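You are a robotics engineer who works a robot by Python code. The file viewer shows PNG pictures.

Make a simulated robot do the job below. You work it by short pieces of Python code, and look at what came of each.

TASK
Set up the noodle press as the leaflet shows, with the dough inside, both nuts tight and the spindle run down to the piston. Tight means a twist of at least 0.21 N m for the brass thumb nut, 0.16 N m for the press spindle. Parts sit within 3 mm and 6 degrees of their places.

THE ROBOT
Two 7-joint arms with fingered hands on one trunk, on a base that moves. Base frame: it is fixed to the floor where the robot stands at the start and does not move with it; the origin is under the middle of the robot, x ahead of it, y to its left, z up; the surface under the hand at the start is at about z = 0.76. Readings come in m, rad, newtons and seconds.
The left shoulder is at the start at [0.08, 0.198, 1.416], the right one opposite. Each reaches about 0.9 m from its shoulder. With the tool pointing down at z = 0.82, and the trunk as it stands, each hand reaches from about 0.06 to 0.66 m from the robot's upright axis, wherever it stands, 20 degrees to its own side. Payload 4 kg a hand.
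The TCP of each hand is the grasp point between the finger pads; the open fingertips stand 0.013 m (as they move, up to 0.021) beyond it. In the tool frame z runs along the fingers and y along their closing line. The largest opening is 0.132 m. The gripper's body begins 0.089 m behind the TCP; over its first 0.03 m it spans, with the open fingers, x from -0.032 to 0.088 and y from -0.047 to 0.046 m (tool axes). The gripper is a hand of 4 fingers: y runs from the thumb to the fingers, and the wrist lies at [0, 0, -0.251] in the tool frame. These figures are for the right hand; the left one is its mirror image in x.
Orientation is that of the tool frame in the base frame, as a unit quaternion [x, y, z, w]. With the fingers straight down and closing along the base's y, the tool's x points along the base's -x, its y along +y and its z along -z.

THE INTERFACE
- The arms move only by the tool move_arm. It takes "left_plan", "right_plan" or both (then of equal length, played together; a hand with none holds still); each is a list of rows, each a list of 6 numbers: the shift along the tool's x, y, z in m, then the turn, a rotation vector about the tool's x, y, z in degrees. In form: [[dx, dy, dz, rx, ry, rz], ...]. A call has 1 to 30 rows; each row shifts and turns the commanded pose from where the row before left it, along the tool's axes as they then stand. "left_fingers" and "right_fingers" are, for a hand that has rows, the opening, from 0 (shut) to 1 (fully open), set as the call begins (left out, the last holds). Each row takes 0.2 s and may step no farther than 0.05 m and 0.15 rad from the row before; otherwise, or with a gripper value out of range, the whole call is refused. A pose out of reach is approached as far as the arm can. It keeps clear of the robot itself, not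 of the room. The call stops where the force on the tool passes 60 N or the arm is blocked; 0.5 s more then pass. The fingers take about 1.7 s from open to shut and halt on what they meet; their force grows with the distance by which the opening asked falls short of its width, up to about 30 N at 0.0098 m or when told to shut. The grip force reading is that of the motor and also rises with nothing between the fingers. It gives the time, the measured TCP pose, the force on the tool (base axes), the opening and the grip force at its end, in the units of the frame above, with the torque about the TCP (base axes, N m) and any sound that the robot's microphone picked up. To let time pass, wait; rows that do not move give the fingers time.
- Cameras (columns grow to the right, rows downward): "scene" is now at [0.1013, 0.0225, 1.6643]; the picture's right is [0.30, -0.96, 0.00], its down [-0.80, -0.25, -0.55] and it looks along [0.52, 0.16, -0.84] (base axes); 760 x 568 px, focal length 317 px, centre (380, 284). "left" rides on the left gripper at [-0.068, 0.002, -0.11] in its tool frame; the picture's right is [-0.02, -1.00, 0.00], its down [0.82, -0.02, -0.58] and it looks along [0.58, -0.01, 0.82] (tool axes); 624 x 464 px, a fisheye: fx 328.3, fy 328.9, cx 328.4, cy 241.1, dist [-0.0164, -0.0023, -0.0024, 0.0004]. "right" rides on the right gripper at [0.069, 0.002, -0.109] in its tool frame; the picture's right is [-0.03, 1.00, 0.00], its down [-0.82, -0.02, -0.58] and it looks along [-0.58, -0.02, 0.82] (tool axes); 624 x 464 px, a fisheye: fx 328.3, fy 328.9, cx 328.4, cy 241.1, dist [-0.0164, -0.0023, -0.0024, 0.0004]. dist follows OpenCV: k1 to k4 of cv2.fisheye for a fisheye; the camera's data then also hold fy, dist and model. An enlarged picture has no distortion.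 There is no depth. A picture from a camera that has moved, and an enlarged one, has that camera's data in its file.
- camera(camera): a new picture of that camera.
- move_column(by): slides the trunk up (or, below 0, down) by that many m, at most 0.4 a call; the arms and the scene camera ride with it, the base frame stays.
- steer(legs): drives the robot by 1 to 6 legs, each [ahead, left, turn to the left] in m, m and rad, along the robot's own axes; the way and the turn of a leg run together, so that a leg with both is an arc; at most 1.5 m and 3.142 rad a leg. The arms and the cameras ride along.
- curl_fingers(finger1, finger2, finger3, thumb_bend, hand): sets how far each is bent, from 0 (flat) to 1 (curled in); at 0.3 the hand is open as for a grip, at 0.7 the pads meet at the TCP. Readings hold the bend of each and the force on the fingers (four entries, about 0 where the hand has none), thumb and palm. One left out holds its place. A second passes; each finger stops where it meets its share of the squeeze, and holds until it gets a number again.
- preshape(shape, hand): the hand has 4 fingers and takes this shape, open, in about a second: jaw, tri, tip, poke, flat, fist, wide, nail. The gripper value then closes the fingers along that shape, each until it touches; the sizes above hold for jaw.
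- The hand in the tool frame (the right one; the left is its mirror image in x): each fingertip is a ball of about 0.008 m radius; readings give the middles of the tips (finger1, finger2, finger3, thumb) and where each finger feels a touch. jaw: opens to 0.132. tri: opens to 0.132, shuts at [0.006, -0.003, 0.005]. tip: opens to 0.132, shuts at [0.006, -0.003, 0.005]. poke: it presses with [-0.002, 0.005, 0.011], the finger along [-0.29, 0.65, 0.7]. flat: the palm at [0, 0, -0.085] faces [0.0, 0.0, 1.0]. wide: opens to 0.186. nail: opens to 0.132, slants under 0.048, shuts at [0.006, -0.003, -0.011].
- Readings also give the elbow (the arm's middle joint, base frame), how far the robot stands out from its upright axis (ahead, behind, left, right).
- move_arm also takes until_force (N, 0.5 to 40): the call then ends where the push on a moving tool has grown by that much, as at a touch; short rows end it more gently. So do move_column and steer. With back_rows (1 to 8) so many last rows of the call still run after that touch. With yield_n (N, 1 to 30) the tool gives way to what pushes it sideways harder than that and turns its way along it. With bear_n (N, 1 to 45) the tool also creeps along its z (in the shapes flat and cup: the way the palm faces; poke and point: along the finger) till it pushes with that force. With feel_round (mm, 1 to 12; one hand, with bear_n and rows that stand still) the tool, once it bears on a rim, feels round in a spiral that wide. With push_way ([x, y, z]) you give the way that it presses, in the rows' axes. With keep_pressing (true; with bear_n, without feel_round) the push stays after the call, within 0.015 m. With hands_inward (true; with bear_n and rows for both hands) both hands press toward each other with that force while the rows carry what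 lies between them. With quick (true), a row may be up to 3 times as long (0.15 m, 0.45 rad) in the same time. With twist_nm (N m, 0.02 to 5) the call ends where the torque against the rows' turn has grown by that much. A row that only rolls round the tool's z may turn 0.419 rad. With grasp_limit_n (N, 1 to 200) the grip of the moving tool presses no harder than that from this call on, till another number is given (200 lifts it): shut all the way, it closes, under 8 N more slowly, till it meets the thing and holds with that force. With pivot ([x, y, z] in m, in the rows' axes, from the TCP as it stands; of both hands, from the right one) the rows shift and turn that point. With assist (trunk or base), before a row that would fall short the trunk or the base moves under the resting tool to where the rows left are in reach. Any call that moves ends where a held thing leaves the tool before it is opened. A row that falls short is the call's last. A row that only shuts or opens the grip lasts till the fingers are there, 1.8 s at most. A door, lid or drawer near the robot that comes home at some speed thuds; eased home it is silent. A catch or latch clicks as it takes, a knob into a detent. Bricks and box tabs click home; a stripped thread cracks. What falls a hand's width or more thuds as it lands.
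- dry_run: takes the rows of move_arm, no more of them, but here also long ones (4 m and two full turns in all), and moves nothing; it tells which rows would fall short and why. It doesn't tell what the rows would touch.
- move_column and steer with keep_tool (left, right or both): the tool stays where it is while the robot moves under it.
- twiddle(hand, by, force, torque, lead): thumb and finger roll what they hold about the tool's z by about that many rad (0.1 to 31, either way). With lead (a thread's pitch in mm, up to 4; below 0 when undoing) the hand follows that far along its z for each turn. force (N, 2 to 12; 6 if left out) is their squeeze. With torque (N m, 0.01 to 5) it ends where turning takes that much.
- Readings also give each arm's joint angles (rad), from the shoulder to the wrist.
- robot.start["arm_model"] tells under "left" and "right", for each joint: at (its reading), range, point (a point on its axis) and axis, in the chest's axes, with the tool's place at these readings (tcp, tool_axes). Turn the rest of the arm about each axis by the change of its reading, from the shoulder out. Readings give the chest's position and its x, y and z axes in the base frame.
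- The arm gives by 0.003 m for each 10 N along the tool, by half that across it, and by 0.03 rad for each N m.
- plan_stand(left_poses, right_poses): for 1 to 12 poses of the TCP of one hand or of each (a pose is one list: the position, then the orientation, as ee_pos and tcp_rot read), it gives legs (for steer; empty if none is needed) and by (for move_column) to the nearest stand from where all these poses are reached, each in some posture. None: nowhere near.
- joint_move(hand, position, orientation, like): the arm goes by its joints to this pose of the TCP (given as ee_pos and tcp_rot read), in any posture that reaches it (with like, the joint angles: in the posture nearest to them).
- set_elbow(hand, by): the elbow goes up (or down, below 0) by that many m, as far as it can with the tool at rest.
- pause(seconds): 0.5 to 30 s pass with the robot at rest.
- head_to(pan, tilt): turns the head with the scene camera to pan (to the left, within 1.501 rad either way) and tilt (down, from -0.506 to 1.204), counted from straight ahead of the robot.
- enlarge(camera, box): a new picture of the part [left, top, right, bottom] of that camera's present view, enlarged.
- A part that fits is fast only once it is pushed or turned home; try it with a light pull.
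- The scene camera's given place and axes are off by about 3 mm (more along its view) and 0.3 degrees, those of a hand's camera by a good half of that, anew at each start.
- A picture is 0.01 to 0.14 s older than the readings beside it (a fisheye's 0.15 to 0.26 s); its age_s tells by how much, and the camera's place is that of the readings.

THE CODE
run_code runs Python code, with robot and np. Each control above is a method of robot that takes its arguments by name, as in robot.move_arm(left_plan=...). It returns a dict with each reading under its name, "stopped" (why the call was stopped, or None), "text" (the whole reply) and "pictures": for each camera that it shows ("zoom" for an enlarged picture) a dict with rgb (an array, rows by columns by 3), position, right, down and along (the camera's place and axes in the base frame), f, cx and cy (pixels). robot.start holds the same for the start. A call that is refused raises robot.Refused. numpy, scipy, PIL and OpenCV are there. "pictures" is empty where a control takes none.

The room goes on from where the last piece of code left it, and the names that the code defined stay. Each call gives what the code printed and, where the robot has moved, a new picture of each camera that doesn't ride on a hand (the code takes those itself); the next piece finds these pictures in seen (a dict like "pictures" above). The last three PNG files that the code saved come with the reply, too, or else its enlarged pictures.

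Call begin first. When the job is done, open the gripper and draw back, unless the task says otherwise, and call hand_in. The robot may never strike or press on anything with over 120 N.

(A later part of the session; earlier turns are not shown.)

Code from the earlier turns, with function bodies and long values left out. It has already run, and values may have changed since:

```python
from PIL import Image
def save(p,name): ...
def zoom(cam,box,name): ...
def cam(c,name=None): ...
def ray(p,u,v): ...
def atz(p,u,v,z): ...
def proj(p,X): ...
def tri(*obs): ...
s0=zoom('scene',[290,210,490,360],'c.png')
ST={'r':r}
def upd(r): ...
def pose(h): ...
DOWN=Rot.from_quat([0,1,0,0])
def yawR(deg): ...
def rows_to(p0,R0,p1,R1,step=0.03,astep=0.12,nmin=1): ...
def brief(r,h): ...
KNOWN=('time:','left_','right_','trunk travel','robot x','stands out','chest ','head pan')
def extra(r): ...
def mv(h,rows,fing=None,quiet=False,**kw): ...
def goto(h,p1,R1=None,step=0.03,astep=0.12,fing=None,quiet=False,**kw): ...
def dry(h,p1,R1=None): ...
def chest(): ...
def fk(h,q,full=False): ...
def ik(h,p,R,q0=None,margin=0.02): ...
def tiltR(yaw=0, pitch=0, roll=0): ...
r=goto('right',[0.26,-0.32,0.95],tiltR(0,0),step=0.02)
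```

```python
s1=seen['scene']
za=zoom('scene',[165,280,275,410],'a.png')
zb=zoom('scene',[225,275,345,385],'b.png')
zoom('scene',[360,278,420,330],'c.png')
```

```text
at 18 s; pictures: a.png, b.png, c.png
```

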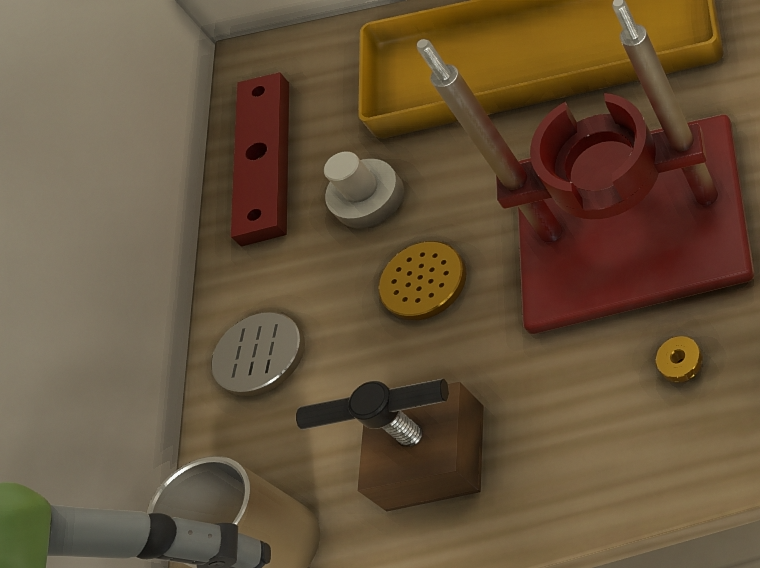

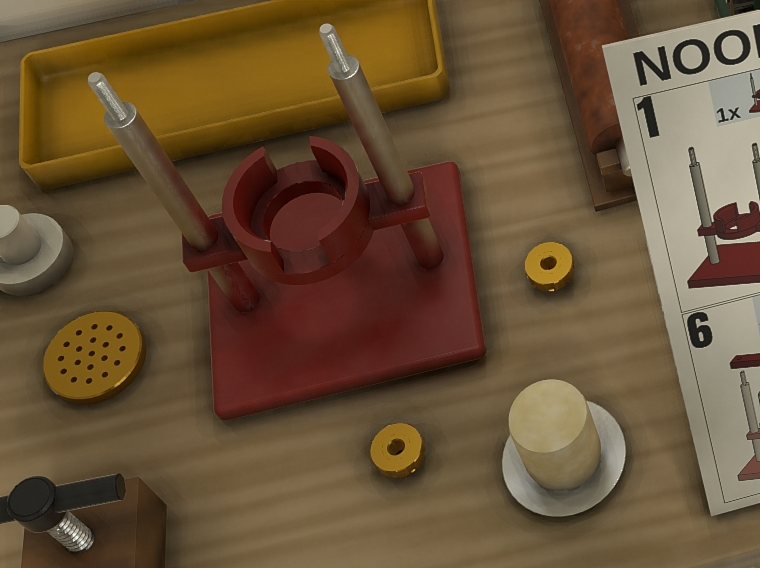

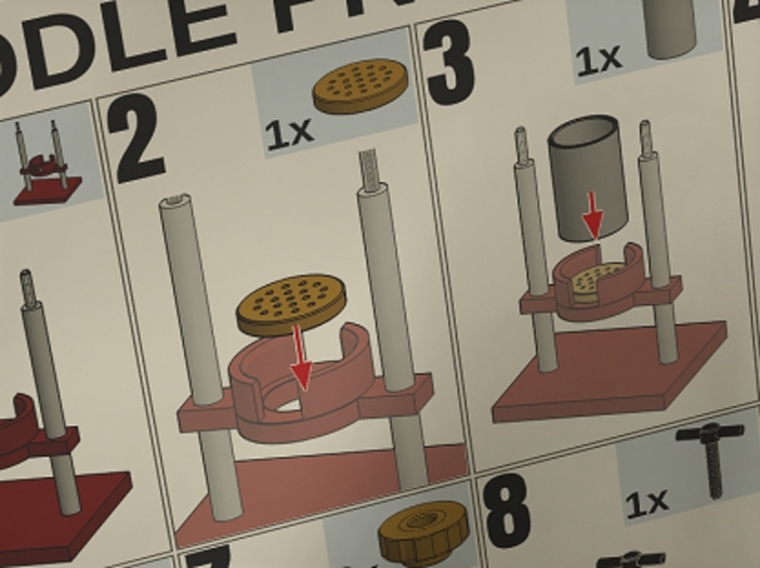

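```python
dry('right',[0.16,-0.33,0.88],tiltR(0,0))
dry('left',[0.36,0.27,1.0],DOWN)
```

```text
right hand would fall short: row 2, 3 (row 2: the arm would meet the robot's body; short by 0.036 m and 0.0 rad; another posture of the arm reaches the last pose; with assist the robot looks for a place from which the rows are in reach)
right fingertips at the last pose, as now bent (base frame): [[0.142, -0.256, 0.876], [0.178, -0.256, 0.876], [0.178, -0.404, 0.876], [0.142, -0.404, 0.876]]
every row is in reach
left fingertips at the last pose, as now bent (base frame): [[0.378, 0.343, 0.995], [0.342, 0.343, 0.995], [0.342, 0.195, 0.995], [0.378, 0.195, 0.995]]
at 18 s; pictures: scene
```

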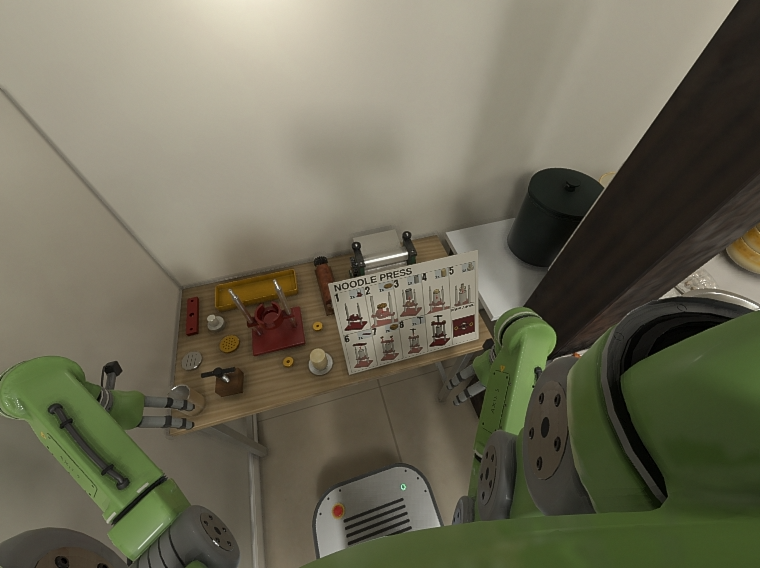

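```python
q0=np.array(ST['r']['right_joint angles'])
for tgt in ([0.24,-0.33,0.97],[0.26,-0.32,0.97],[0.28,-0.3,1.0]):
    q,e=ik('right',np.array(tgt),DOWN,np.array([0.6,-0.9,1.3,1.4,2.1,2.5,0.0])); print(q,e)
    print(np.array([fk('right',q0+(q-q0)*t)[0] for t in np.linspace(0,1,5)]))
    print(fk('right',q,True)[2])
```

```text
[ 0.6835 -1.0124  1.0771  1.7615  2.2942  2.3071  0.0411] 1.4230840541063886e-06
[[ 0.2568 -0.3205  0.9512]
 [ 0.2454 -0.3199  0.9381]
 [ 0.2383 -0.3207  0.9374]
 [ 0.2364 -0.3239  0.9485]
 [ 0.24   -0.33    0.97  ]]
[[ 0.0776 -0.1984  1.5333]
 [ 0.0778 -0.1983  1.4332]
 [-0.0325 -0.1084  1.3441]
 [ 0.0041 -0.1377  1.1789]
 [ 0.0844 -0.2032  1.1688]
 [ 0.24   -0.33    1.2214]
 [ 0.2399 -0.33    1.1514]]
[ 0.5902 -1.0092  1.1319  1.695   2.3039  2.2928  0.144 ] 1.3317429229518752e-06
[[ 0.2568 -0.3205  0.9512]
 [ 0.2503 -0.3175  0.937 ]
 [ 0.2482 -0.3163  0.9359]
 [ 0.2512 -0.317   0.9474]
 [ 0.26   -0.32    0.97  ]]
[[ 0.0776 -0.1984  1.5333]
 [ 0.0778 -0.1983  1.4332]
 [-0.0402 -0.1192  1.3436]
 [ 0.0069 -0.1504  1.1814]
 [ 0.0929 -0.208   1.1704]
 [ 0.26   -0.32    1.2214]
 [ 0.2599 -0.32    1.1514]]
[ 0.467  -1.0171  1.2151  1.6994  2.2018  2.4387  0.165 ] 1.0766292279305053e-06
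[[ 0.2568 -0.3205  0.9512]
 [ 0.2565 -0.3126  0.9424]
 [ 0.2598 -0.3066  0.9482]
 [ 0.2674 -0.3025  0.9679]
 [ 0.28   -0.3     1.    ]]
[[ 0.0776 -0.1984  1.5333]
 [ 0.0778 -0.1983  1.4332]
 [-0.0496 -0.134   1.3447]
 [ 0.0117 -0.1646  1.1873]
 [ 0.1046 -0.2115  1.1846]
 [ 0.28   -0.3     1.2514]
 [ 0.2799 -0.3     1.1814]]
at 18 s; pictures: none, as the robot has not moved
```

```python
r=goto('left',[0.30,0.27,1.0],DOWN,step=0.02)
r=upd(robot.head_to(pan=0.3,tilt=1.0))
sA=zoom('scene',[270,190,490,380],'a.png')
r=upd(robot.steer(legs=[[0.16,0,0]])); print(r['text'])
r=upd(robot.head_to(pan=0.3,tilt=1.1))
```

```text
left t=20.1 p [0.3147 0.2915 1.0013] eul [0.3 0.  0. ] F [0.5, -0.3, -0.5] M [0.0, 0.02, -0.01] gap 0.1315 grip 0.0 stop: stopped in row 7 (left hand): the arm was blocked (arm near the robot's body); the commanded pose is now the measured one
   > left hand out of reach, approached as far as the arm can: row 7 (row 7: the arm would meet the robot's body; short by 0.008 m and 0.0 rad)
   > left joints allow a turn about the tool's z of: [5.411, -0.175]
   > stops so far: 1
   > stopped in row 7 (left hand): the arm was blocked (arm near the robot's body); the commanded pose is now the measured one
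time: 23.6
left_ee_pos: [0.4774, 0.2915, 1.0]
left_tcp_rot: [0.001, 1.0, 0.003, 0.0]
left_wrist_force: [0.5, -0.8, -0.2]
left_moment: [-0.01, -0.01, -0.01]
left_finger_gap: 0.1315
left_grip_force: 0.0
left_shape: jaw
left_bend: [0.3, 0.3, 0.3, 0.3]
left_finger forces: [0.0, 0.0, 0.0, 0.0, 0.0, 0.1]
left_fingertips: [[-0.0179, 0.0743, 0.0046], [0.0178, 0.0739, 0.005], [0.0181, -0.0742, 0.0046], [-0.0181, -0.0743, 0.0053]]
left_joint angles: [0.38, -0.716, 0.932, 1.82, 1.199, -2.763, 2.393]
left_elbow: [0.2039, 0.1844, 1.1511]
right_ee_pos: [0.4222, -0.3203, 0.9514]
right_tcp_rot: [0.003, 1.0, 0.003, -0.002]
right_wrist_force: [0.1, -0.4, -0.5]
right_moment: [0.02, 0.02, 0.02]
right_finger_gap: 0.1319
right_grip_force: 0.0
right_shape: jaw
right_bend: [0.3, 0.3, 0.3, 0.3]
right_finger forces: [0.0, 0.0, 0.0, 0.0, 0.0, 0.0]
right_fingertips: [[0.0176, 0.0735, 0.005], [-0.0179, 0.0741, 0.0046], [-0.018, -0.0741, 0.0052], [0.0177, -0.0745, 0.0048]]
right_joint angles: [0.607, -0.093, -0.459, 2.578, 1.955, 2.747, -0.222]
right_elbow: [0.18, -0.1583, 1.1029]
trunk travel left (down, up): [-0.84, 0.0]
robot x, y, heading: [0.1641, 0.0005, -0.002]
stands out: [0.409, 0.275, 0.375, 0.403]
chest position: [0.1659, 0.0007, 1.4303]
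chest axes: [[1.0, -0.0018, -0.0024], [0.0018, 1.0, 0.0001], [0.0024, -0.0001, 1.0]]
head pan, tilt: [0.298, 0.998]
stops so far: 1
at 25 s; pictures: scene, a.png
```

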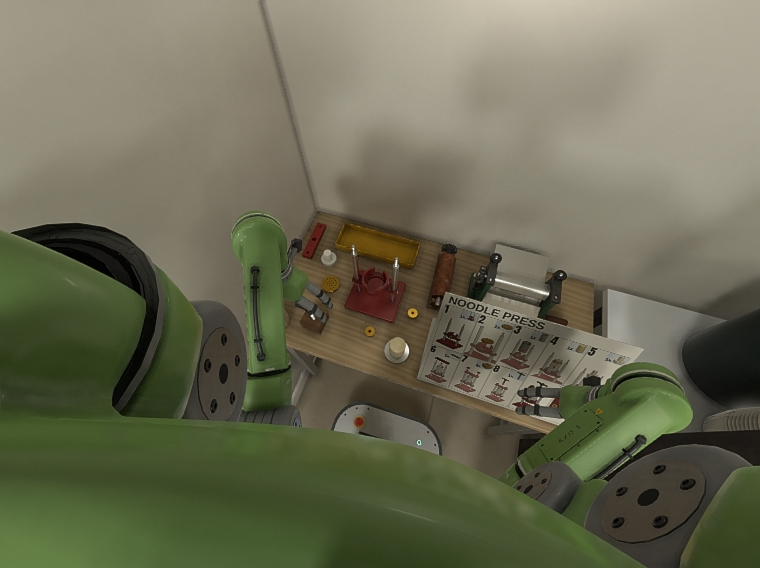

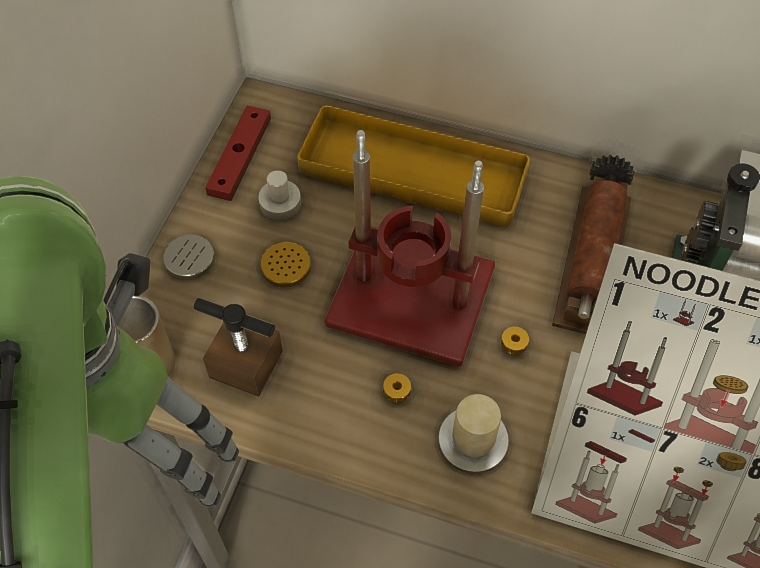

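```python
sB=zoom('scene',[280,200,480,380],'a.png')
L0=cam('left','b.png')
print(sA['position'],sB['position'])
```

```text
[0.0977 0.0204 1.6785] [0.2529 0.0183 1.6719]
at 25 s; pictures: a.png, b.png
```

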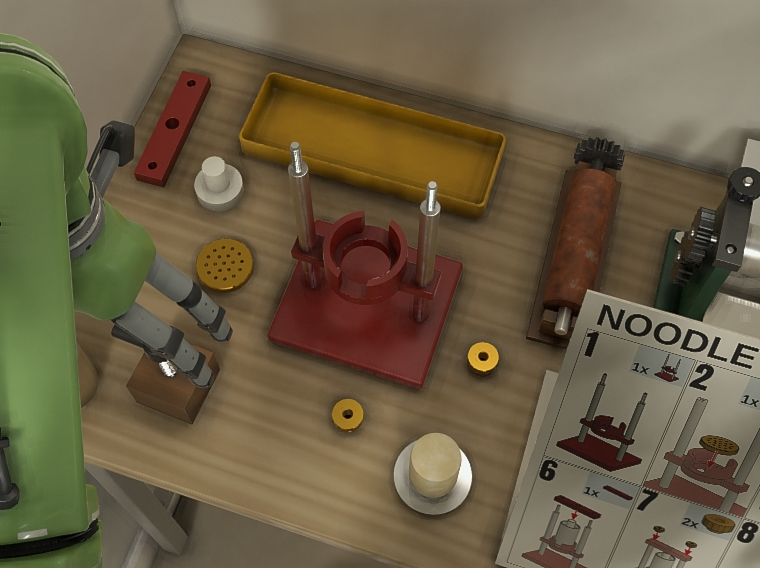

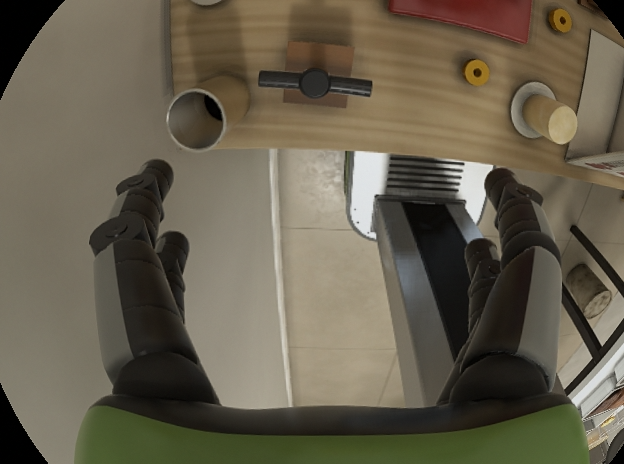

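```python
print('postL tip',tri((sA,361,133),(sB,295,146),(s0,320,93)))
print('postR tip',tri((sA,478,164),(sB,432,185),(s0,471,131)))
print('postL sh',tri((sA,362,157),(sB,298,169),(s0,320,123)))
print('postR sh',tri((sA,476,187),(sB,430,207),(s0,467,161)))
print('nut1',tri((sA,397,385),(sB,347,413),(L0,477,72)))
print('nut2',tri((sA,515,338),(sB,483,356),(L0,561,20)))
print('die',tri((sA,286,261),(sB,224,263)))
print('piston',tri((sA,276,179),(sB,213,167)))
print('bar',tri((sA,238,148),(sB,172,123)),tri((sA,254,115),(sB,191,83)),tri((sA,221,182),(sB,152,165)))
print('dough',tri((sA,478,411),(sB,435,455),(L0,562,126)))
print('spindle',tri((sA,233,314),(L0,315,83),(s0,156,326)))
print('barrel',tri((za,198,497),(L0,195,120)))
print('corner',tri((sA,246,77),(sB,183,34)))
```

```text
postL tip (array([0.6494, 0.2085, 1.0217]), [0.18, 0.12, 0.22])
postR tip (array([0.6469, 0.0975, 1.0208]), [0.52, 0.03, 0.49])
postL sh (array([0.6493, 0.2086, 0.9887]), [0.55, 0.15, 0.41])
postR sh (array([0.6462, 0.097 , 0.9888]), [0.69, 0.4, 0.37])
nut1 (array([0.5302, 0.1362, 0.7777]), [1.4, 1.15, 2.52])
nut2 (array([0.623 , 0.0292, 0.7748]), [1.84, 1.84, 3.66])
die (array([0.6438, 0.3012, 0.7798]), [0.2, 0.2])
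piston (array([0.7286, 0.3413, 0.8127]), [0.28, 0.28])
bar (array([0.7909, 0.4195, 0.772 ]), [0.08, 0.08]) (array([0.8427, 0.4172, 0.7787]), [0.18, 0.18]) (array([0.7349, 0.4195, 0.7712]), [0.06, 0.06])
dough (array([0.5002, 0.046 , 0.8286]), [2.75, 1.78, 4.48])
spindle (array([0.5127, 0.3006, 0.8718]), [0.37, 1.34, 1.12])
barrel (array([0.4854, 0.3985, 0.8641]), [0.28, 0.28])
corner (array([0.9135, 0.4577, 0.7658]), [0.02, 0.02])
at 25 s; pictures: none, as the robot has not moved
```

```python
def dryp(h,*wps,step=0.05,astep=0.15):
    p0,R0=pose(h);rows=[]
    for p1,R1 in wps:
        rows+=rows_to(p0,R0,p1,R1,step,astep);p0=np.array(p1,float);R0=R1
    if len(rows)>30: return dryp(h,*wps,step=step*1.5,astep=astep*1.5)
    t=robot.dry_run(**{h+'_plan':rows})['text']
    print(len(rows),t.split('\n')[0]); return t.startswith('every row')
dryp('left',([0.54,0.30,1.0],tiltR(0,10)),([0.62,0.30,1.07],tiltR(0,25)),([0.72,0.30,1.07],tiltR(0,25)),([0.72,0.15,1.08],tiltR(0,25)),([0.66,0.05,1.08],tiltR(0,25)))
```

```text
14 every row is in reach
at 25 s; pictures: scene
```

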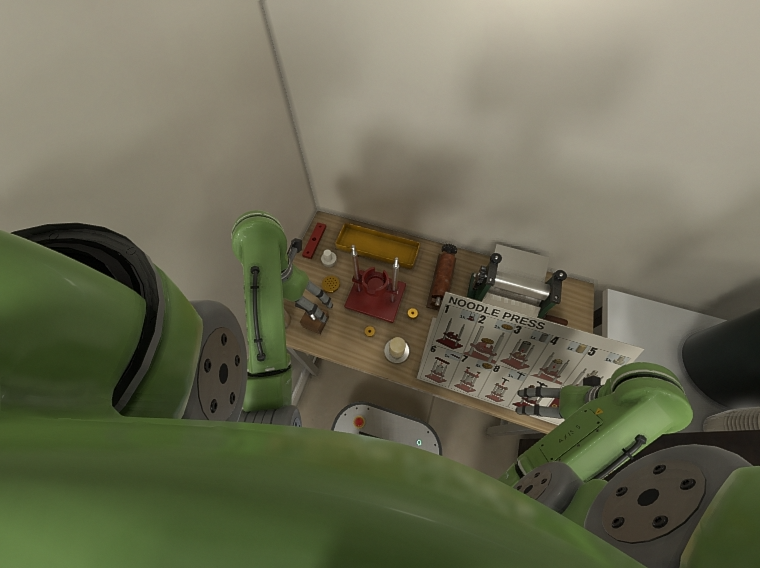

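```python
V={}
def snap(name,h='left',box=None):
    upd(robot.pause(seconds=0.5))
    p=cam(h,name+'.png') if box is None else zoom(h,box,name+'.png')
    p['tcp']=pose(h); V[name]=p; return p
r=goto('left',[0.54,0.31,1.02],tiltR(0,15),step=0.02)
r=goto('left',[0.60,0.31,1.07],tiltR(0,25),step=0.02)
snap('v1')
r=goto('left',[0.73,0.31,1.07],tiltR(0,25),step=0.02)
snap('v2')
r=goto('left',[0.68,0.15,1.08],tiltR(0,25),step=0.02)
snap('v3')
```

```text
left t=26.1 p [0.5413 0.3097 1.0194] eul [  0.1 -14.7  -0.3] F [0.2, 0.2, 0.7] M [-0.02, -0.01, 0.0] gap 0.1315 grip 0.2 stop: None
   > left joints allow a turn about the tool's z of: [5.411, -0.873]
   > stops so far: 1
left t=27.7 p [0.599  0.3111 1.0693] eul [ -0.1 -25.    0.2] F [0.7, 0.0, 0.2] M [0.0, 0.0, 0.01] gap 0.1315 grip 0.1 stop: None
   > left joints allow a turn about the tool's z of: [5.411, -1.047]
   > stops so far: 1
left t=30.2 p [0.7289 0.3106 1.0684] eul [  0.1 -25.1   0.2] F [-0.5, 0.7, 0.6] M [-0.03, -0.01, 0.0] gap 0.1315 grip 0.0 stop: None
   > left joints allow a turn about the tool's z of: [5.236, -1.047]
   > stops so far: 1
left t=33.0 p [0.6807 0.1503 1.0808] eul [ -0.2 -25.3  -0.1] F [-0.4, 0.3, -0.1] M [0.03, -0.01, 0.01] gap 0.1315 grip 0.2 stop: None
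   > left joints allow a turn about the tool's z of: [5.585, -0.524]
   > stops so far: 1
at 33 s; pictures: scene, v1.png, v2.png, v3.png
```

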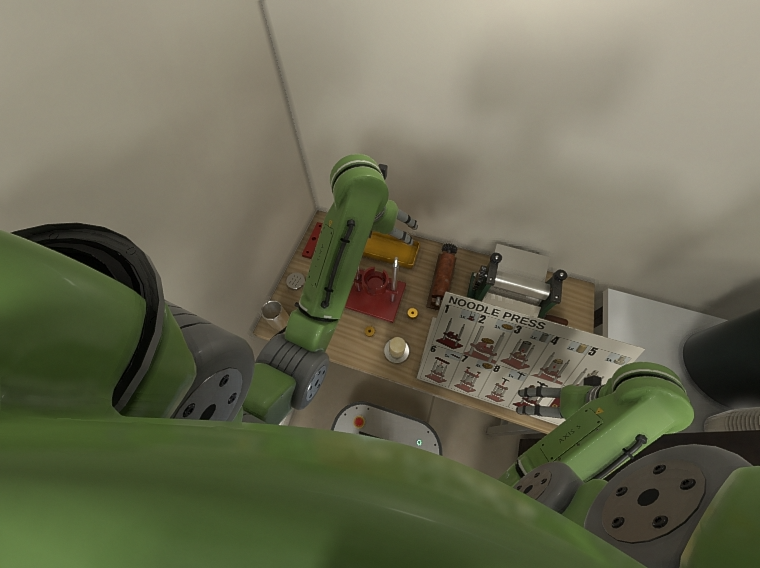

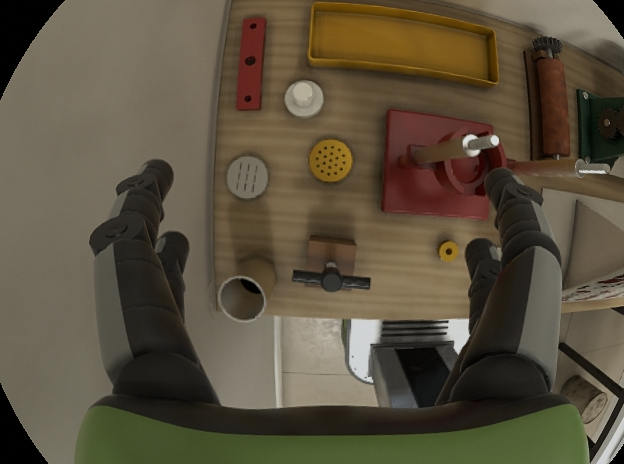

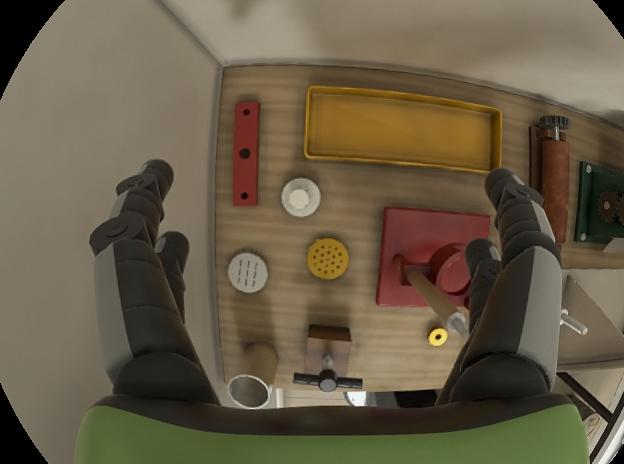

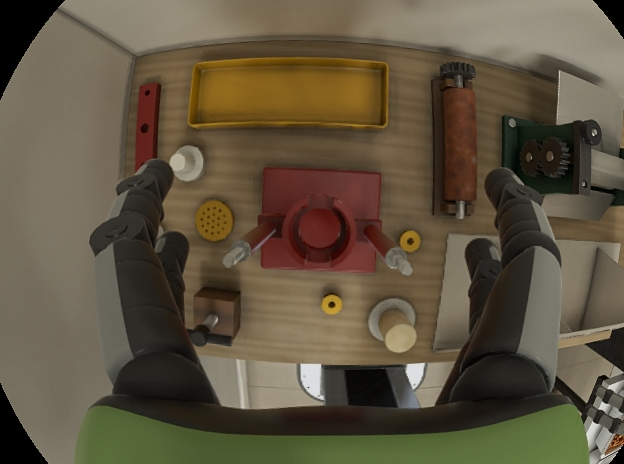

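```python
snap('c1',box=[210,130,430,350])
r=goto('left',[0.58,0.15,1.07],tiltR(0,25),step=0.02)
V['v4']=cam('left')
snap('c2',box=[200,20,440,260])
r=goto('left',[0.76,0.15,1.08],tiltR(0,35),step=0.02)
V['v5']=cam('left')
snap('c3',box=[200,190,440,430])
```

```text
left t=35.7 p [0.5795 0.1488 1.0697] eul [  0.2 -24.7  -0.2] F [0.7, -0.4, 0.6] M [0.0, 0.01, -0.01] gap 0.1315 grip 0.1 stop: None
   > left joints allow a turn about the tool's z of: [5.76, -0.524]
   > stops so far: 1
left t=38.8 p [0.7583 0.1509 1.0809] eul [ -0.  -34.9  -0.2] F [0.2, -0.4, 1.0] M [-0.01, 0.03, 0.01] gap 0.1315 grip 0.1 stop: None
   > left joints allow a turn about the tool's z of: [5.236, -0.698]
   > stops so far: 1
at 39 s; pictures: scene, c1.png, c2.png, c3.png
```

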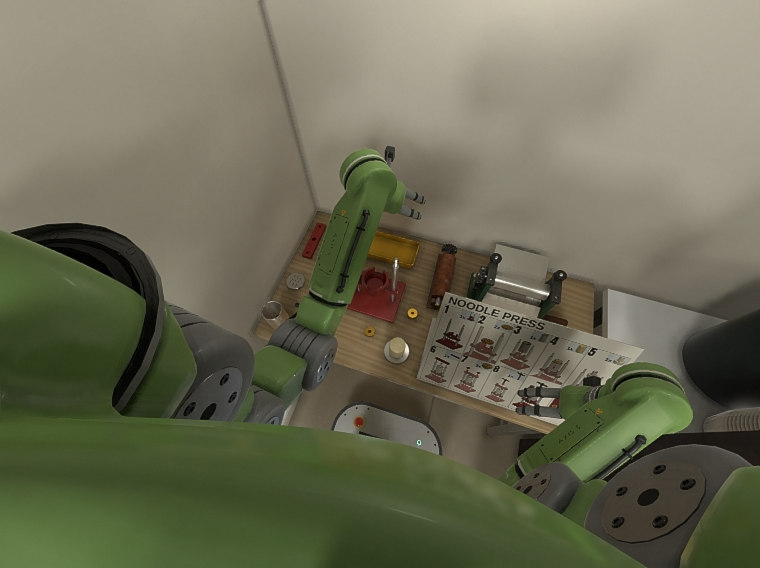

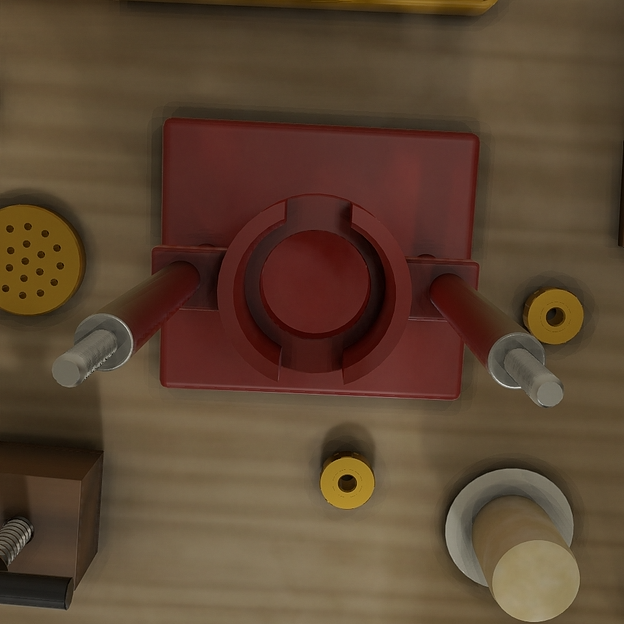

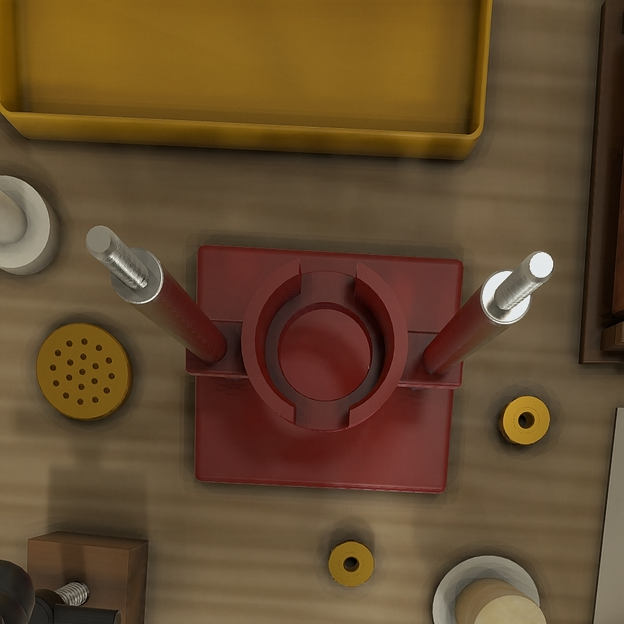

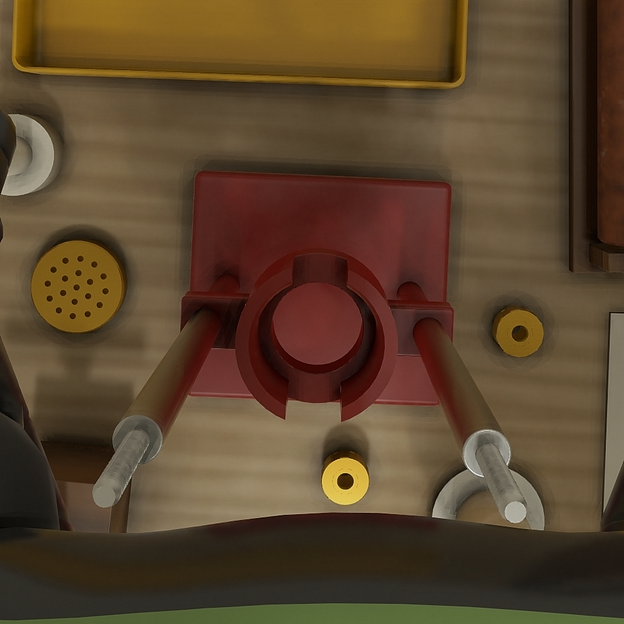

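```python
KNOWN=KNOWN+('stops so far',)
c1,c2,c3=V['c1'],V['c2'],V['c3']
for k in ('c1','c2','c3'): print(V[k]['position'],V[k]['along'],V[k]['f'],V[k]['cx'],V[k]['cy'])
def T(n,*uv,cs=None):
    cs=cs or (c1,c2,c3)
    X,e=tri(*[(c,*u) for c,u in zip(cs,uv) if u is not None]); print(n,X,e); return X
T('tipL',(66.5,373),(99,239),(105,496))
T('tipR',(549,393.5),(541.5,265),(515.5,512))
T('shL',(103.5,342),(136.5,276),(137,439.5))
T('shR',(517,360),(505,297),(486.5,452))
T('nut1',(347,483.5),(351,564.5),(345.5,481.5))
T('nut2',(556,316.5),(526,420.5),(519.5,333))
T('die',(25,261),(82.5,372),(76.5,287.5))
T('rim far L',(287,201),(300.5,261.5),(293.5,259))
T('rim far R',(352,203),(356.5,263),(347,260.5))
T('rim near L',(278,381),(294.5,421),(285.5,420))
T('rim near R',(343,384),(349,424),(341,421.5))
T('base farL',(165,119),(199,245),(196,172))
T('base farR',(479,134),(463,260),(451,183))
T('dough',(536,580),None,None) if False else None
def crop(p,box,name,scale=4,gain=1.0):
    im=np.asarray(p['rgb'])[box[1]:box[3],box[0]:box[2]].astype(float)*gain
    Image.fromarray(np.clip(im,0,255).astype('uint8')).resize(((box[2]-box[0])*scale,(box[3]-box[1])*scale),Image.BICUBIC).save(name)
crop(c1,[200,180,430,400],'a.png',4,2)
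crop(c2,[220,240,430,450],'b.png',4,2)
crop(c3,[210,230,420,440],'c.png',4,2)
```

```text
[0.6955 0.1528 1.2085] [-0.1725 -0.0204 -0.9848] 852.7 337.6 315.3
[0.5952 0.1517 1.198 ] [-0.1821 -0.0138 -0.9831] 667.6 336.6 580.9
[0.7523 0.1516 1.2107] [-0.0058 -0.0152 -0.9999] 708.6 336.3 123.3
tipL [0.6478 0.2106 1.0166] [0.5, 0.16, 0.49]
tipR [0.6444 0.0983 1.0162] [0.83, 0.25, 0.99]
shL [0.6478 0.211  0.982 ] [0.33, 0.16, 0.38]
shR [0.6445 0.0982 0.9812] [0.58, 0.52, 0.93]
nut1 [0.5272 0.1363 0.7717] [0.59, 0.31, 0.89]
nut2 [0.6201 0.0286 0.7692] [0.46, 0.4, 0.72]
die [0.644  0.3061 0.7651] [0.34, 0.07, 0.31]
rim far L [0.6831 0.1665 0.8678] [1.69, 0.65, 1.24]
rim far R [0.6829 0.1406 0.8685] [1.74, 0.65, 1.28]
rim near L [0.6113 0.1684 0.8801] [0.65, 0.17, 0.48]
rim near R [0.6104 0.1427 0.8793] [0.61, 0.23, 0.78]
base farL [0.7176 0.2318 0.7696] [0.71, 0.23, 0.51]
base farR [0.7133 0.0733 0.7684] [0.73, 0.31, 0.89]
at 39 s; pictures: a.png, b.png, c.png
```

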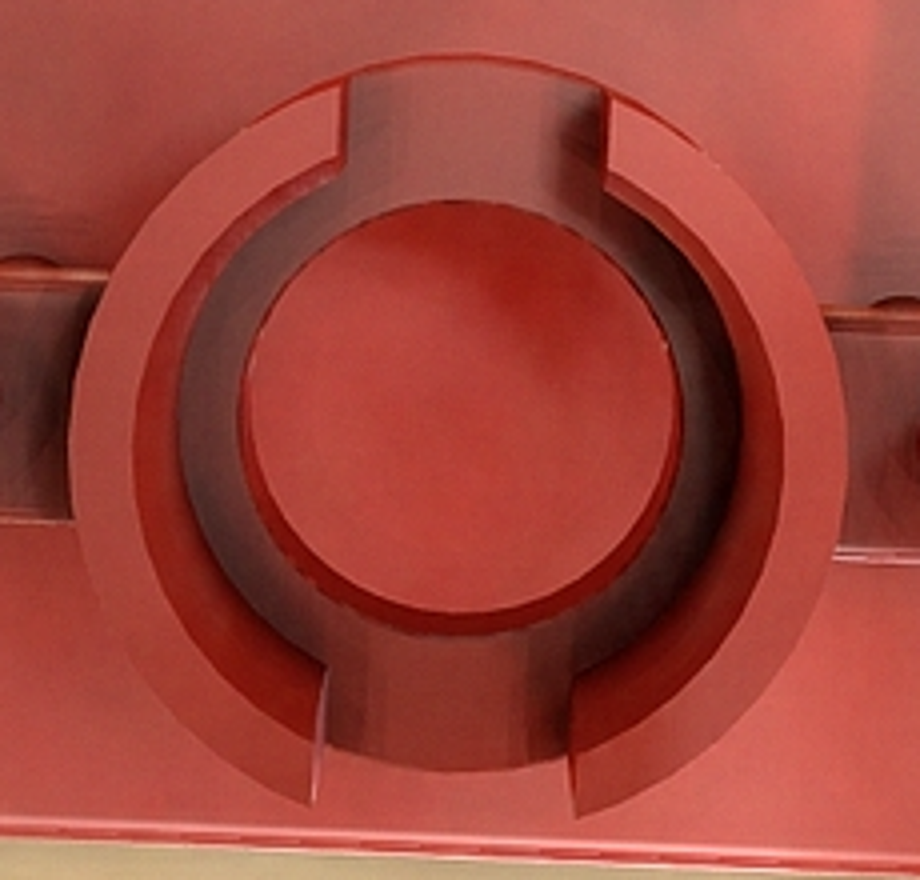

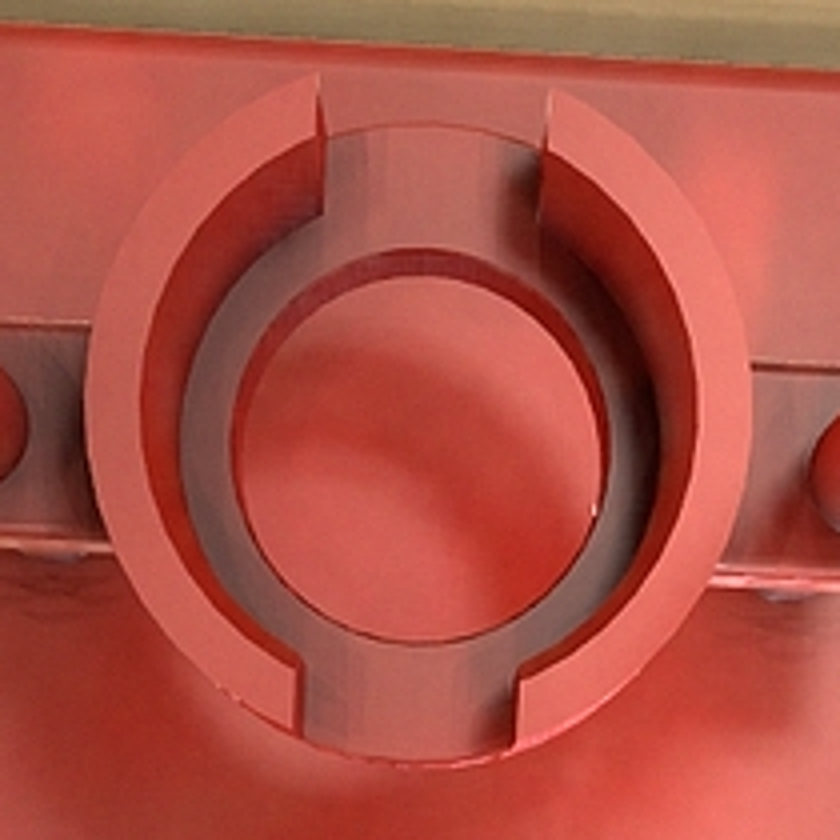

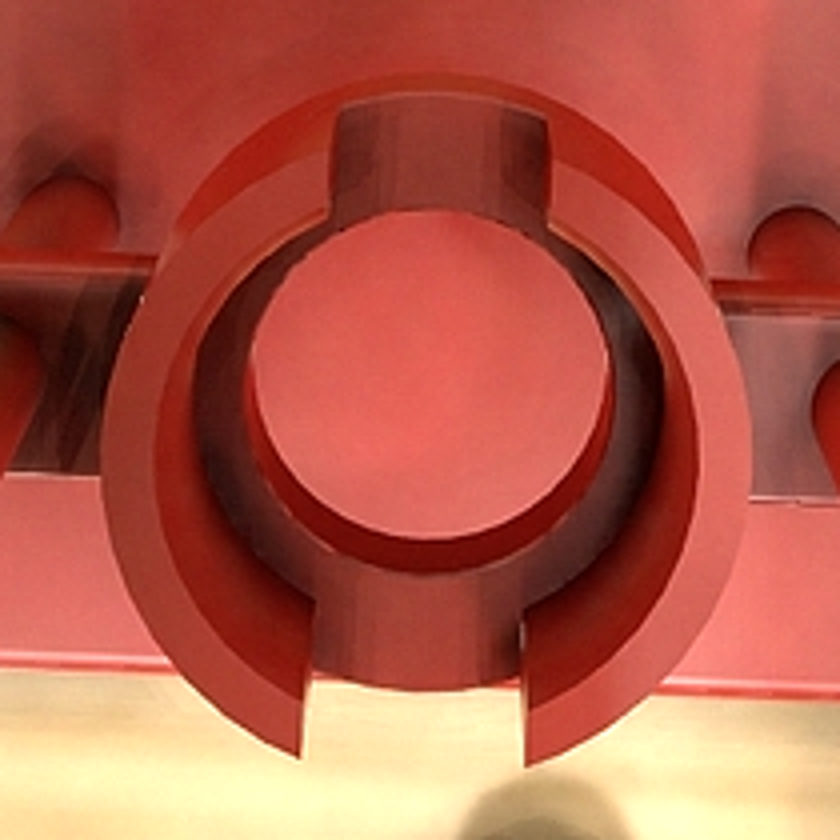

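```python
def C(a,b,c): 
    f=lambda u,o:None if u is None else (o[0]+(u[0]+.5)/4-.5,o[1]+(u[1]+.5)/4-.5)
    return f(a,(200,180)),f(b,(220,240)),f(c,(210,230))
T('floor nearL',*C((327,664),(305,662),(316,598)))
T('floor nearR',*C((573,675),(520,677),(523,622)))
T('floor outer nearL',*C((327,743),(305,735),(314,668)))
T('floor outer farL',*C((351,74),(326,138),(343,108)))
T('rim farL',*C((340,84),(319,74),(329,152)))
T('rim farR',*C((609,97),(552,88),(551,158)))
T('rim nearL',*C((310,806),(295,733),(300,760)))
T('rim nearR',*C((578,817),(517,744),(526,768)))
def fitc(p,pts,z):
    P=np.array([atz(p,u,v,z)[:2] for u,v in pts]);A=np.c_[2*P,np.ones(len(P))];s=np.linalg.lstsq(A,(P**2).sum(1),rcond=None)[0]
    R=np.sqrt(s[2]+s[0]**2+s[1]**2);return s[:2],R,np.abs(np.linalg.norm(P-s[:2],axis=1)-R).max()
g=lambda pts,o:[(o[0]+(u+.5)/4-.5,o[1]+(v+.5)/4-.5) for u,v in pts]
print('rim in',fitc(c1,g([(133,450),(783,460),(338,160),(607,180),(314,735),(575,752)],(200,180)),0.880))
print('rim out',fitc(c1,g([(69,450),(848,460),(340,84),(609,97),(310,806),(578,817)],(200,180)),0.880))
print('floor in',fitc(c1,g([(178,410),(742,420),(327,664),(573,675)],(200,180)),0.85))
print('hole',fitc(c1,g([(238,415),(685,420),(460,199),(455,636)],(200,180)),0.85))
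print('die',fitc(c2,[(37,370),(128,375),(82,324),(84,419)],0.766))
print('nut',fitc(c1,[(320.5,483),(374.5,483),(347,457),(347,509)],0.772))
print('nut hole',fitc(c1,[(338,483),(357,483),(347,474),(347,493)],0.772))
print('stud',fitc(c1,[(52,372),(81,374),(66,359),(66,387)],1.0165))
print('post',fitc(c1,[(75,340),(133,344),(104,314),(104,371)],0.982))
print('dough top',tri((c1,536,580),(V['v3'],400.5,337),(L0,562,126)))
print('dough',fitc(c1,[(492,579),(580,580),(536,540),(537,621)],0.825))
```

```text
floor nearL [0.6203 0.1687 0.8532] [0.59, 0.36, 0.75]
floor nearR [0.6191 0.1424 0.8558] [0.74, 0.24, 0.51]
floor outer nearL [0.6114 0.1687 0.853 ] [0.43, 0.27, 0.6]
floor outer farL [0.6822 0.1667 0.8519] [0.55, 0.46, 0.96]
rim farL [0.6822 0.1667 0.8784] [0.47, 0.1, 0.51]
rim farR [0.6815 0.1407 0.8774] [0.67, 0.13, 0.61]
rim nearL [0.6106 0.169  0.8778] [0.56, 0.07, 0.49]
rim nearR [0.6098 0.1425 0.8777] [0.26, 0.41, 0.67]
rim in (array([0.6459, 0.1553]), np.float64(0.031252663184397254), np.float64(0.0004497453963015971))
rim out (array([0.6461, 0.1552]), np.float64(0.03784578776369069), np.float64(6.180410811226777e-05))
floor in (array([0.6455, 0.1553]), np.float64(0.029892162730232437), np.float64(3.696743665142915e-05))
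hole (array([0.6458, 0.1552]), np.float64(0.023530002100022658), np.float64(0.00015946581744075497))
die (array([0.6439, 0.3057]), np.float64(0.02818353917011834), np.float64(0.00014793357275303537))
nut (array([0.5274, 0.1366]), np.float64(0.0146360448359879), np.float64(9.19766095970418e-05))
nut hole (array([0.5272, 0.1366]), np.float64(0.005258384773264012), np.float64(0.00013883645427470968))
stud (array([0.6473, 0.2109]), np.float64(0.003315334411279432), np.float64(5.926799386594093e-07))
post (array([0.6473, 0.211 ]), np.float64(0.00782570690563768), np.float64(3.7424821092165925e-05))
dough top (array([0.4974, 0.0448, 0.8209]), [0.16, 2.03, 2.16])
dough (array([0.4991, 0.0461]), np.float64(0.021304406586691145), np.float64(0.00016814858504902302))
at 39 s; pictures: none, as the robot has not moved
```

```python
r=goto('left',[0.62,0.2,1.08],tiltR(0,25),step=0.02)
Z=[0,0,0,0,0,0]
def tips(h='left'): return np.array(ST['r'][h+'_fingertips'])
ims=[]
for sh in ('tip','tri','nail'):
    r=upd(robot.preshape(shape=sh,hand='left')); extra(r)
    print(sh,tips().tolist(),r['left_bend'],r['left_finger_gap'])
    for f in (0.45,0.2):
        r=mv('left',[Z]*3,f,quiet=True); print(f,tips().tolist(),r['left_bend'],r['left_finger_gap'])
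        upd(robot.pause(seconds=0.5)); ims.append(cam('left')['rgb'])
Image.fromarray(np.vstack([np.hstack(ims[0::2]),np.hstack(ims[1::2])]).astype('uint8')).save('a.png')
```

```text
left t=41.4 p [0.6217 0.1976 1.0801] eul [  0.1 -25.4   0.4] F [0.1, -1.1, 0.3] M [0.02, 0.0, -0.02] gap 0.1315 grip 0.1 stop: None
   > left joints allow a turn about the tool's z of: [5.585, -0.698]
tip [[-0.0179, 0.0743, 0.0046], [0.0178, 0.0739, 0.005], [0.0181, -0.0742, 0.0046], [-0.0181, -0.0743, 0.0053]] [0.3, 0.3, 0.3, 0.3] 0.1315
   > left joints allow a turn about the tool's z of: [5.585, -0.698]
0.45 [[-0.0182, 0.0371, 0.0059], [0.0179, 0.0371, 0.0043], [0.0181, -0.0368, 0.0052], [-0.0177, -0.0388, 0.0052]] [0.52, 0.52, 0.52, 0.51] 0.0595
   > left joints allow a turn about the tool's z of: [5.585, -0.698]
0.2 [[-0.0182, 0.0211, 0.0052], [0.0181, 0.0206, 0.0049], [0.0176, -0.0203, 0.0051], [-0.0182, -0.02, 0.0051]] [0.62, 0.62, 0.62, 0.62] 0.0268
tri [[-0.0179, 0.0711, 0.0051], [0.0183, 0.0726, 0.0047], [0.0179, -0.0722, 0.0048], [-0.0182, -0.0728, 0.0048]] [0.31, 0.31, 0.31, 0.34] 0.1196
   > left joints allow a turn about the tool's z of: [5.585, -0.698]
0.45 [[-0.0182, 0.037, 0.0054], [0.0179, 0.0373, 0.0046], [0.0184, -0.0367, 0.0046], [-0.0179, -0.0372, 0.0052]] [0.52, 0.52, 0.52, 0.52] 0.0588
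   > left joints allow a turn about the tool's z of: [5.585, -0.698]
0.2 [[-0.0176, 0.0212, 0.005], [0.0177, 0.0208, 0.0045], [0.0183, -0.0211, 0.0049], [-0.0177, -0.0209, 0.0049]] [0.62, 0.62, 0.62, 0.62] 0.0256
nail [[-0.0182, 0.0721, 0.0059], [0.0175, 0.073, 0.0066], [0.0186, -0.0734, 0.0062], [-0.0176, -0.0727, 0.0055]] [0.31, 0.31, 0.31, 0.32] 0.1254
   > left joints allow a turn about the tool's z of: [5.585, -0.698]
0.45 [[-0.0181, 0.0377, -0.0029], [0.0182, 0.0371, -0.0024], [0.0185, -0.0369, -0.0031], [-0.0182, -0.0377, -0.0035]] [0.54, 0.54, 0.54, 0.4] 0.0585
   > left joints allow a turn about the tool's z of: [5.585, -0.698]
0.2 [[-0.0176, 0.021, -0.011], [0.0184, 0.0215, -0.0112], [0.018, -0.0214, -0.011], [-0.018, -0.0208, -0.0112]] [0.68, 0.68, 0.68, 0.51] 0.0262
at 59 s; pictures: scene, a.png
```

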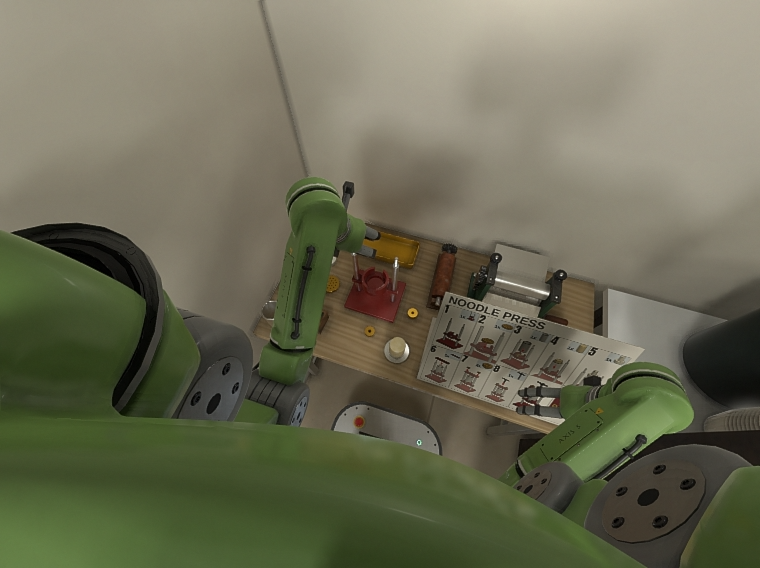

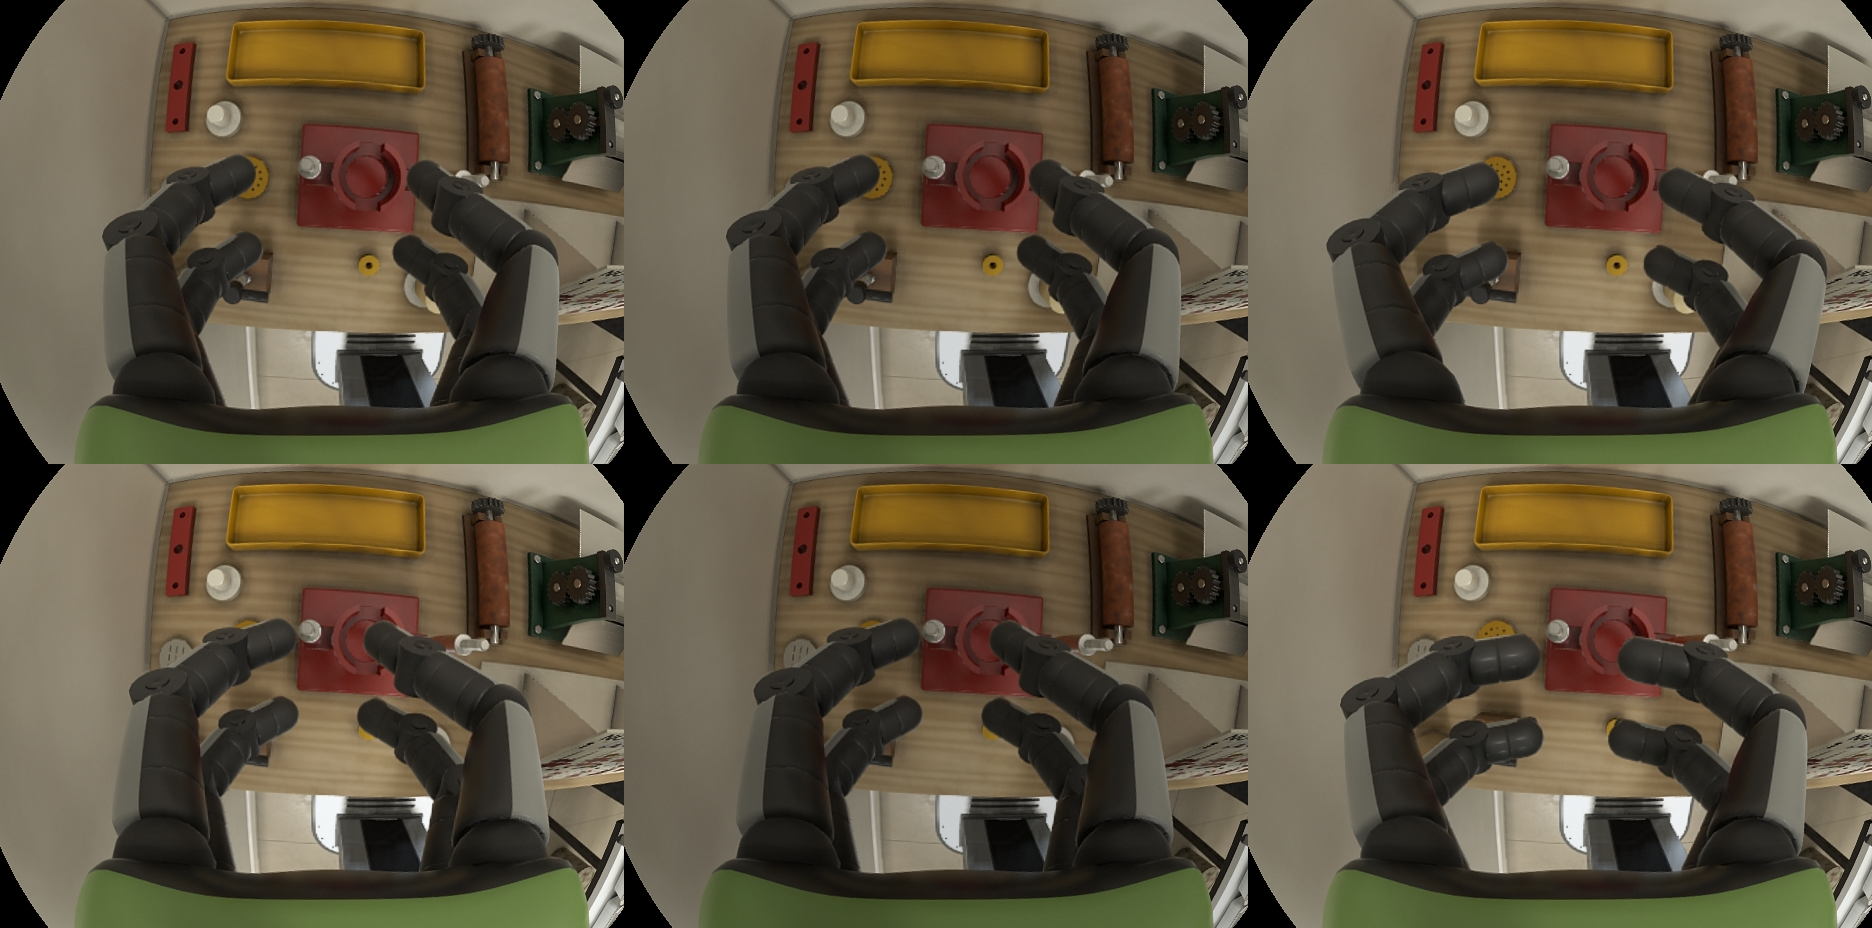

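```python
r=upd(robot.preshape(shape='jaw',hand='left'))
for b in ([0.52,0.3,0.52,0.3],[0.56,0.15,0.56,0.15],[0.56,0.0,0.56,0.0],[0.56,0.4,0.56,0.4]):
    r=upd(robot.curl_fingers(finger1=b[0],finger2=b[1],finger3=b[2],thumb_bend=b[3],hand='left')); extra(r)
    print(b,tips().tolist(),r['left_bend'],r['left_finger_gap'])
r=upd(robot.curl_fingers(finger1=.55,finger2=.3,finger3=.55,thumb_bend=.3,hand='left'))
if dryp('left',([0.74,0.05,1.2],tiltR(-10,70))):
    r=goto('left',[0.74,0.05,1.2],tiltR(-10,70),step=0.02)
    s=cam('scene'); u,v=proj(s,pose('left')[0]+pose('left')[1].apply([0,0,-0.1]))[0]
    h1=zoom('scene',[u-90,v-80,u+90,v+80],'a.png'); h1['tcp']=pose('left')
```

```text
[0.52, 0.3, 0.52, 0.3] [[-0.0177, 0.0438, 0.0075], [0.0175, 0.0739, 0.005], [0.0183, -0.0413, 0.0058], [-0.0178, -0.0743, 0.0053]] [0.48, 0.3, 0.5, 0.32] 0.1032
[0.56, 0.15, 0.56, 0.15] [[-0.0183, 0.032, 0.0053], [0.018, 0.0906, -0.0037], [0.0177, -0.0314, 0.0054], [-0.0184, -0.0904, -0.003]] [0.56, 0.15, 0.56, 0.29] 0.1071
[0.56, 0.0, 0.56, 0.0] [[-0.0183, 0.032, 0.0053], [0.0177, 0.1029, -0.0121], [0.0177, -0.0314, 0.0054], [-0.018, -0.1016, -0.0112]] [0.56, 0.0, 0.56, 0.2] 0.1189
[0.56, 0.4, 0.56, 0.4] [[-0.0183, 0.032, 0.0053], [0.0179, 0.0867, 0.0], [0.0177, -0.0314, 0.0054], [-0.0178, -0.0563, 0.005]] [0.56, 0.18, 0.56, 0.41] 0.0741
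6 every row is in reach
left t=69.0 p [0.738  0.0512 1.2003] eul [  0.  -69.5 -10.5] F [0.0, 1.1, 0.3] M [-0.02, 0.04, 0.01] gap 0.0925 grip 0.1 stop: None
   > left joints allow a turn about the tool's z of: [5.061, -0.873]
at 69 s; pictures: scene, a.png
```

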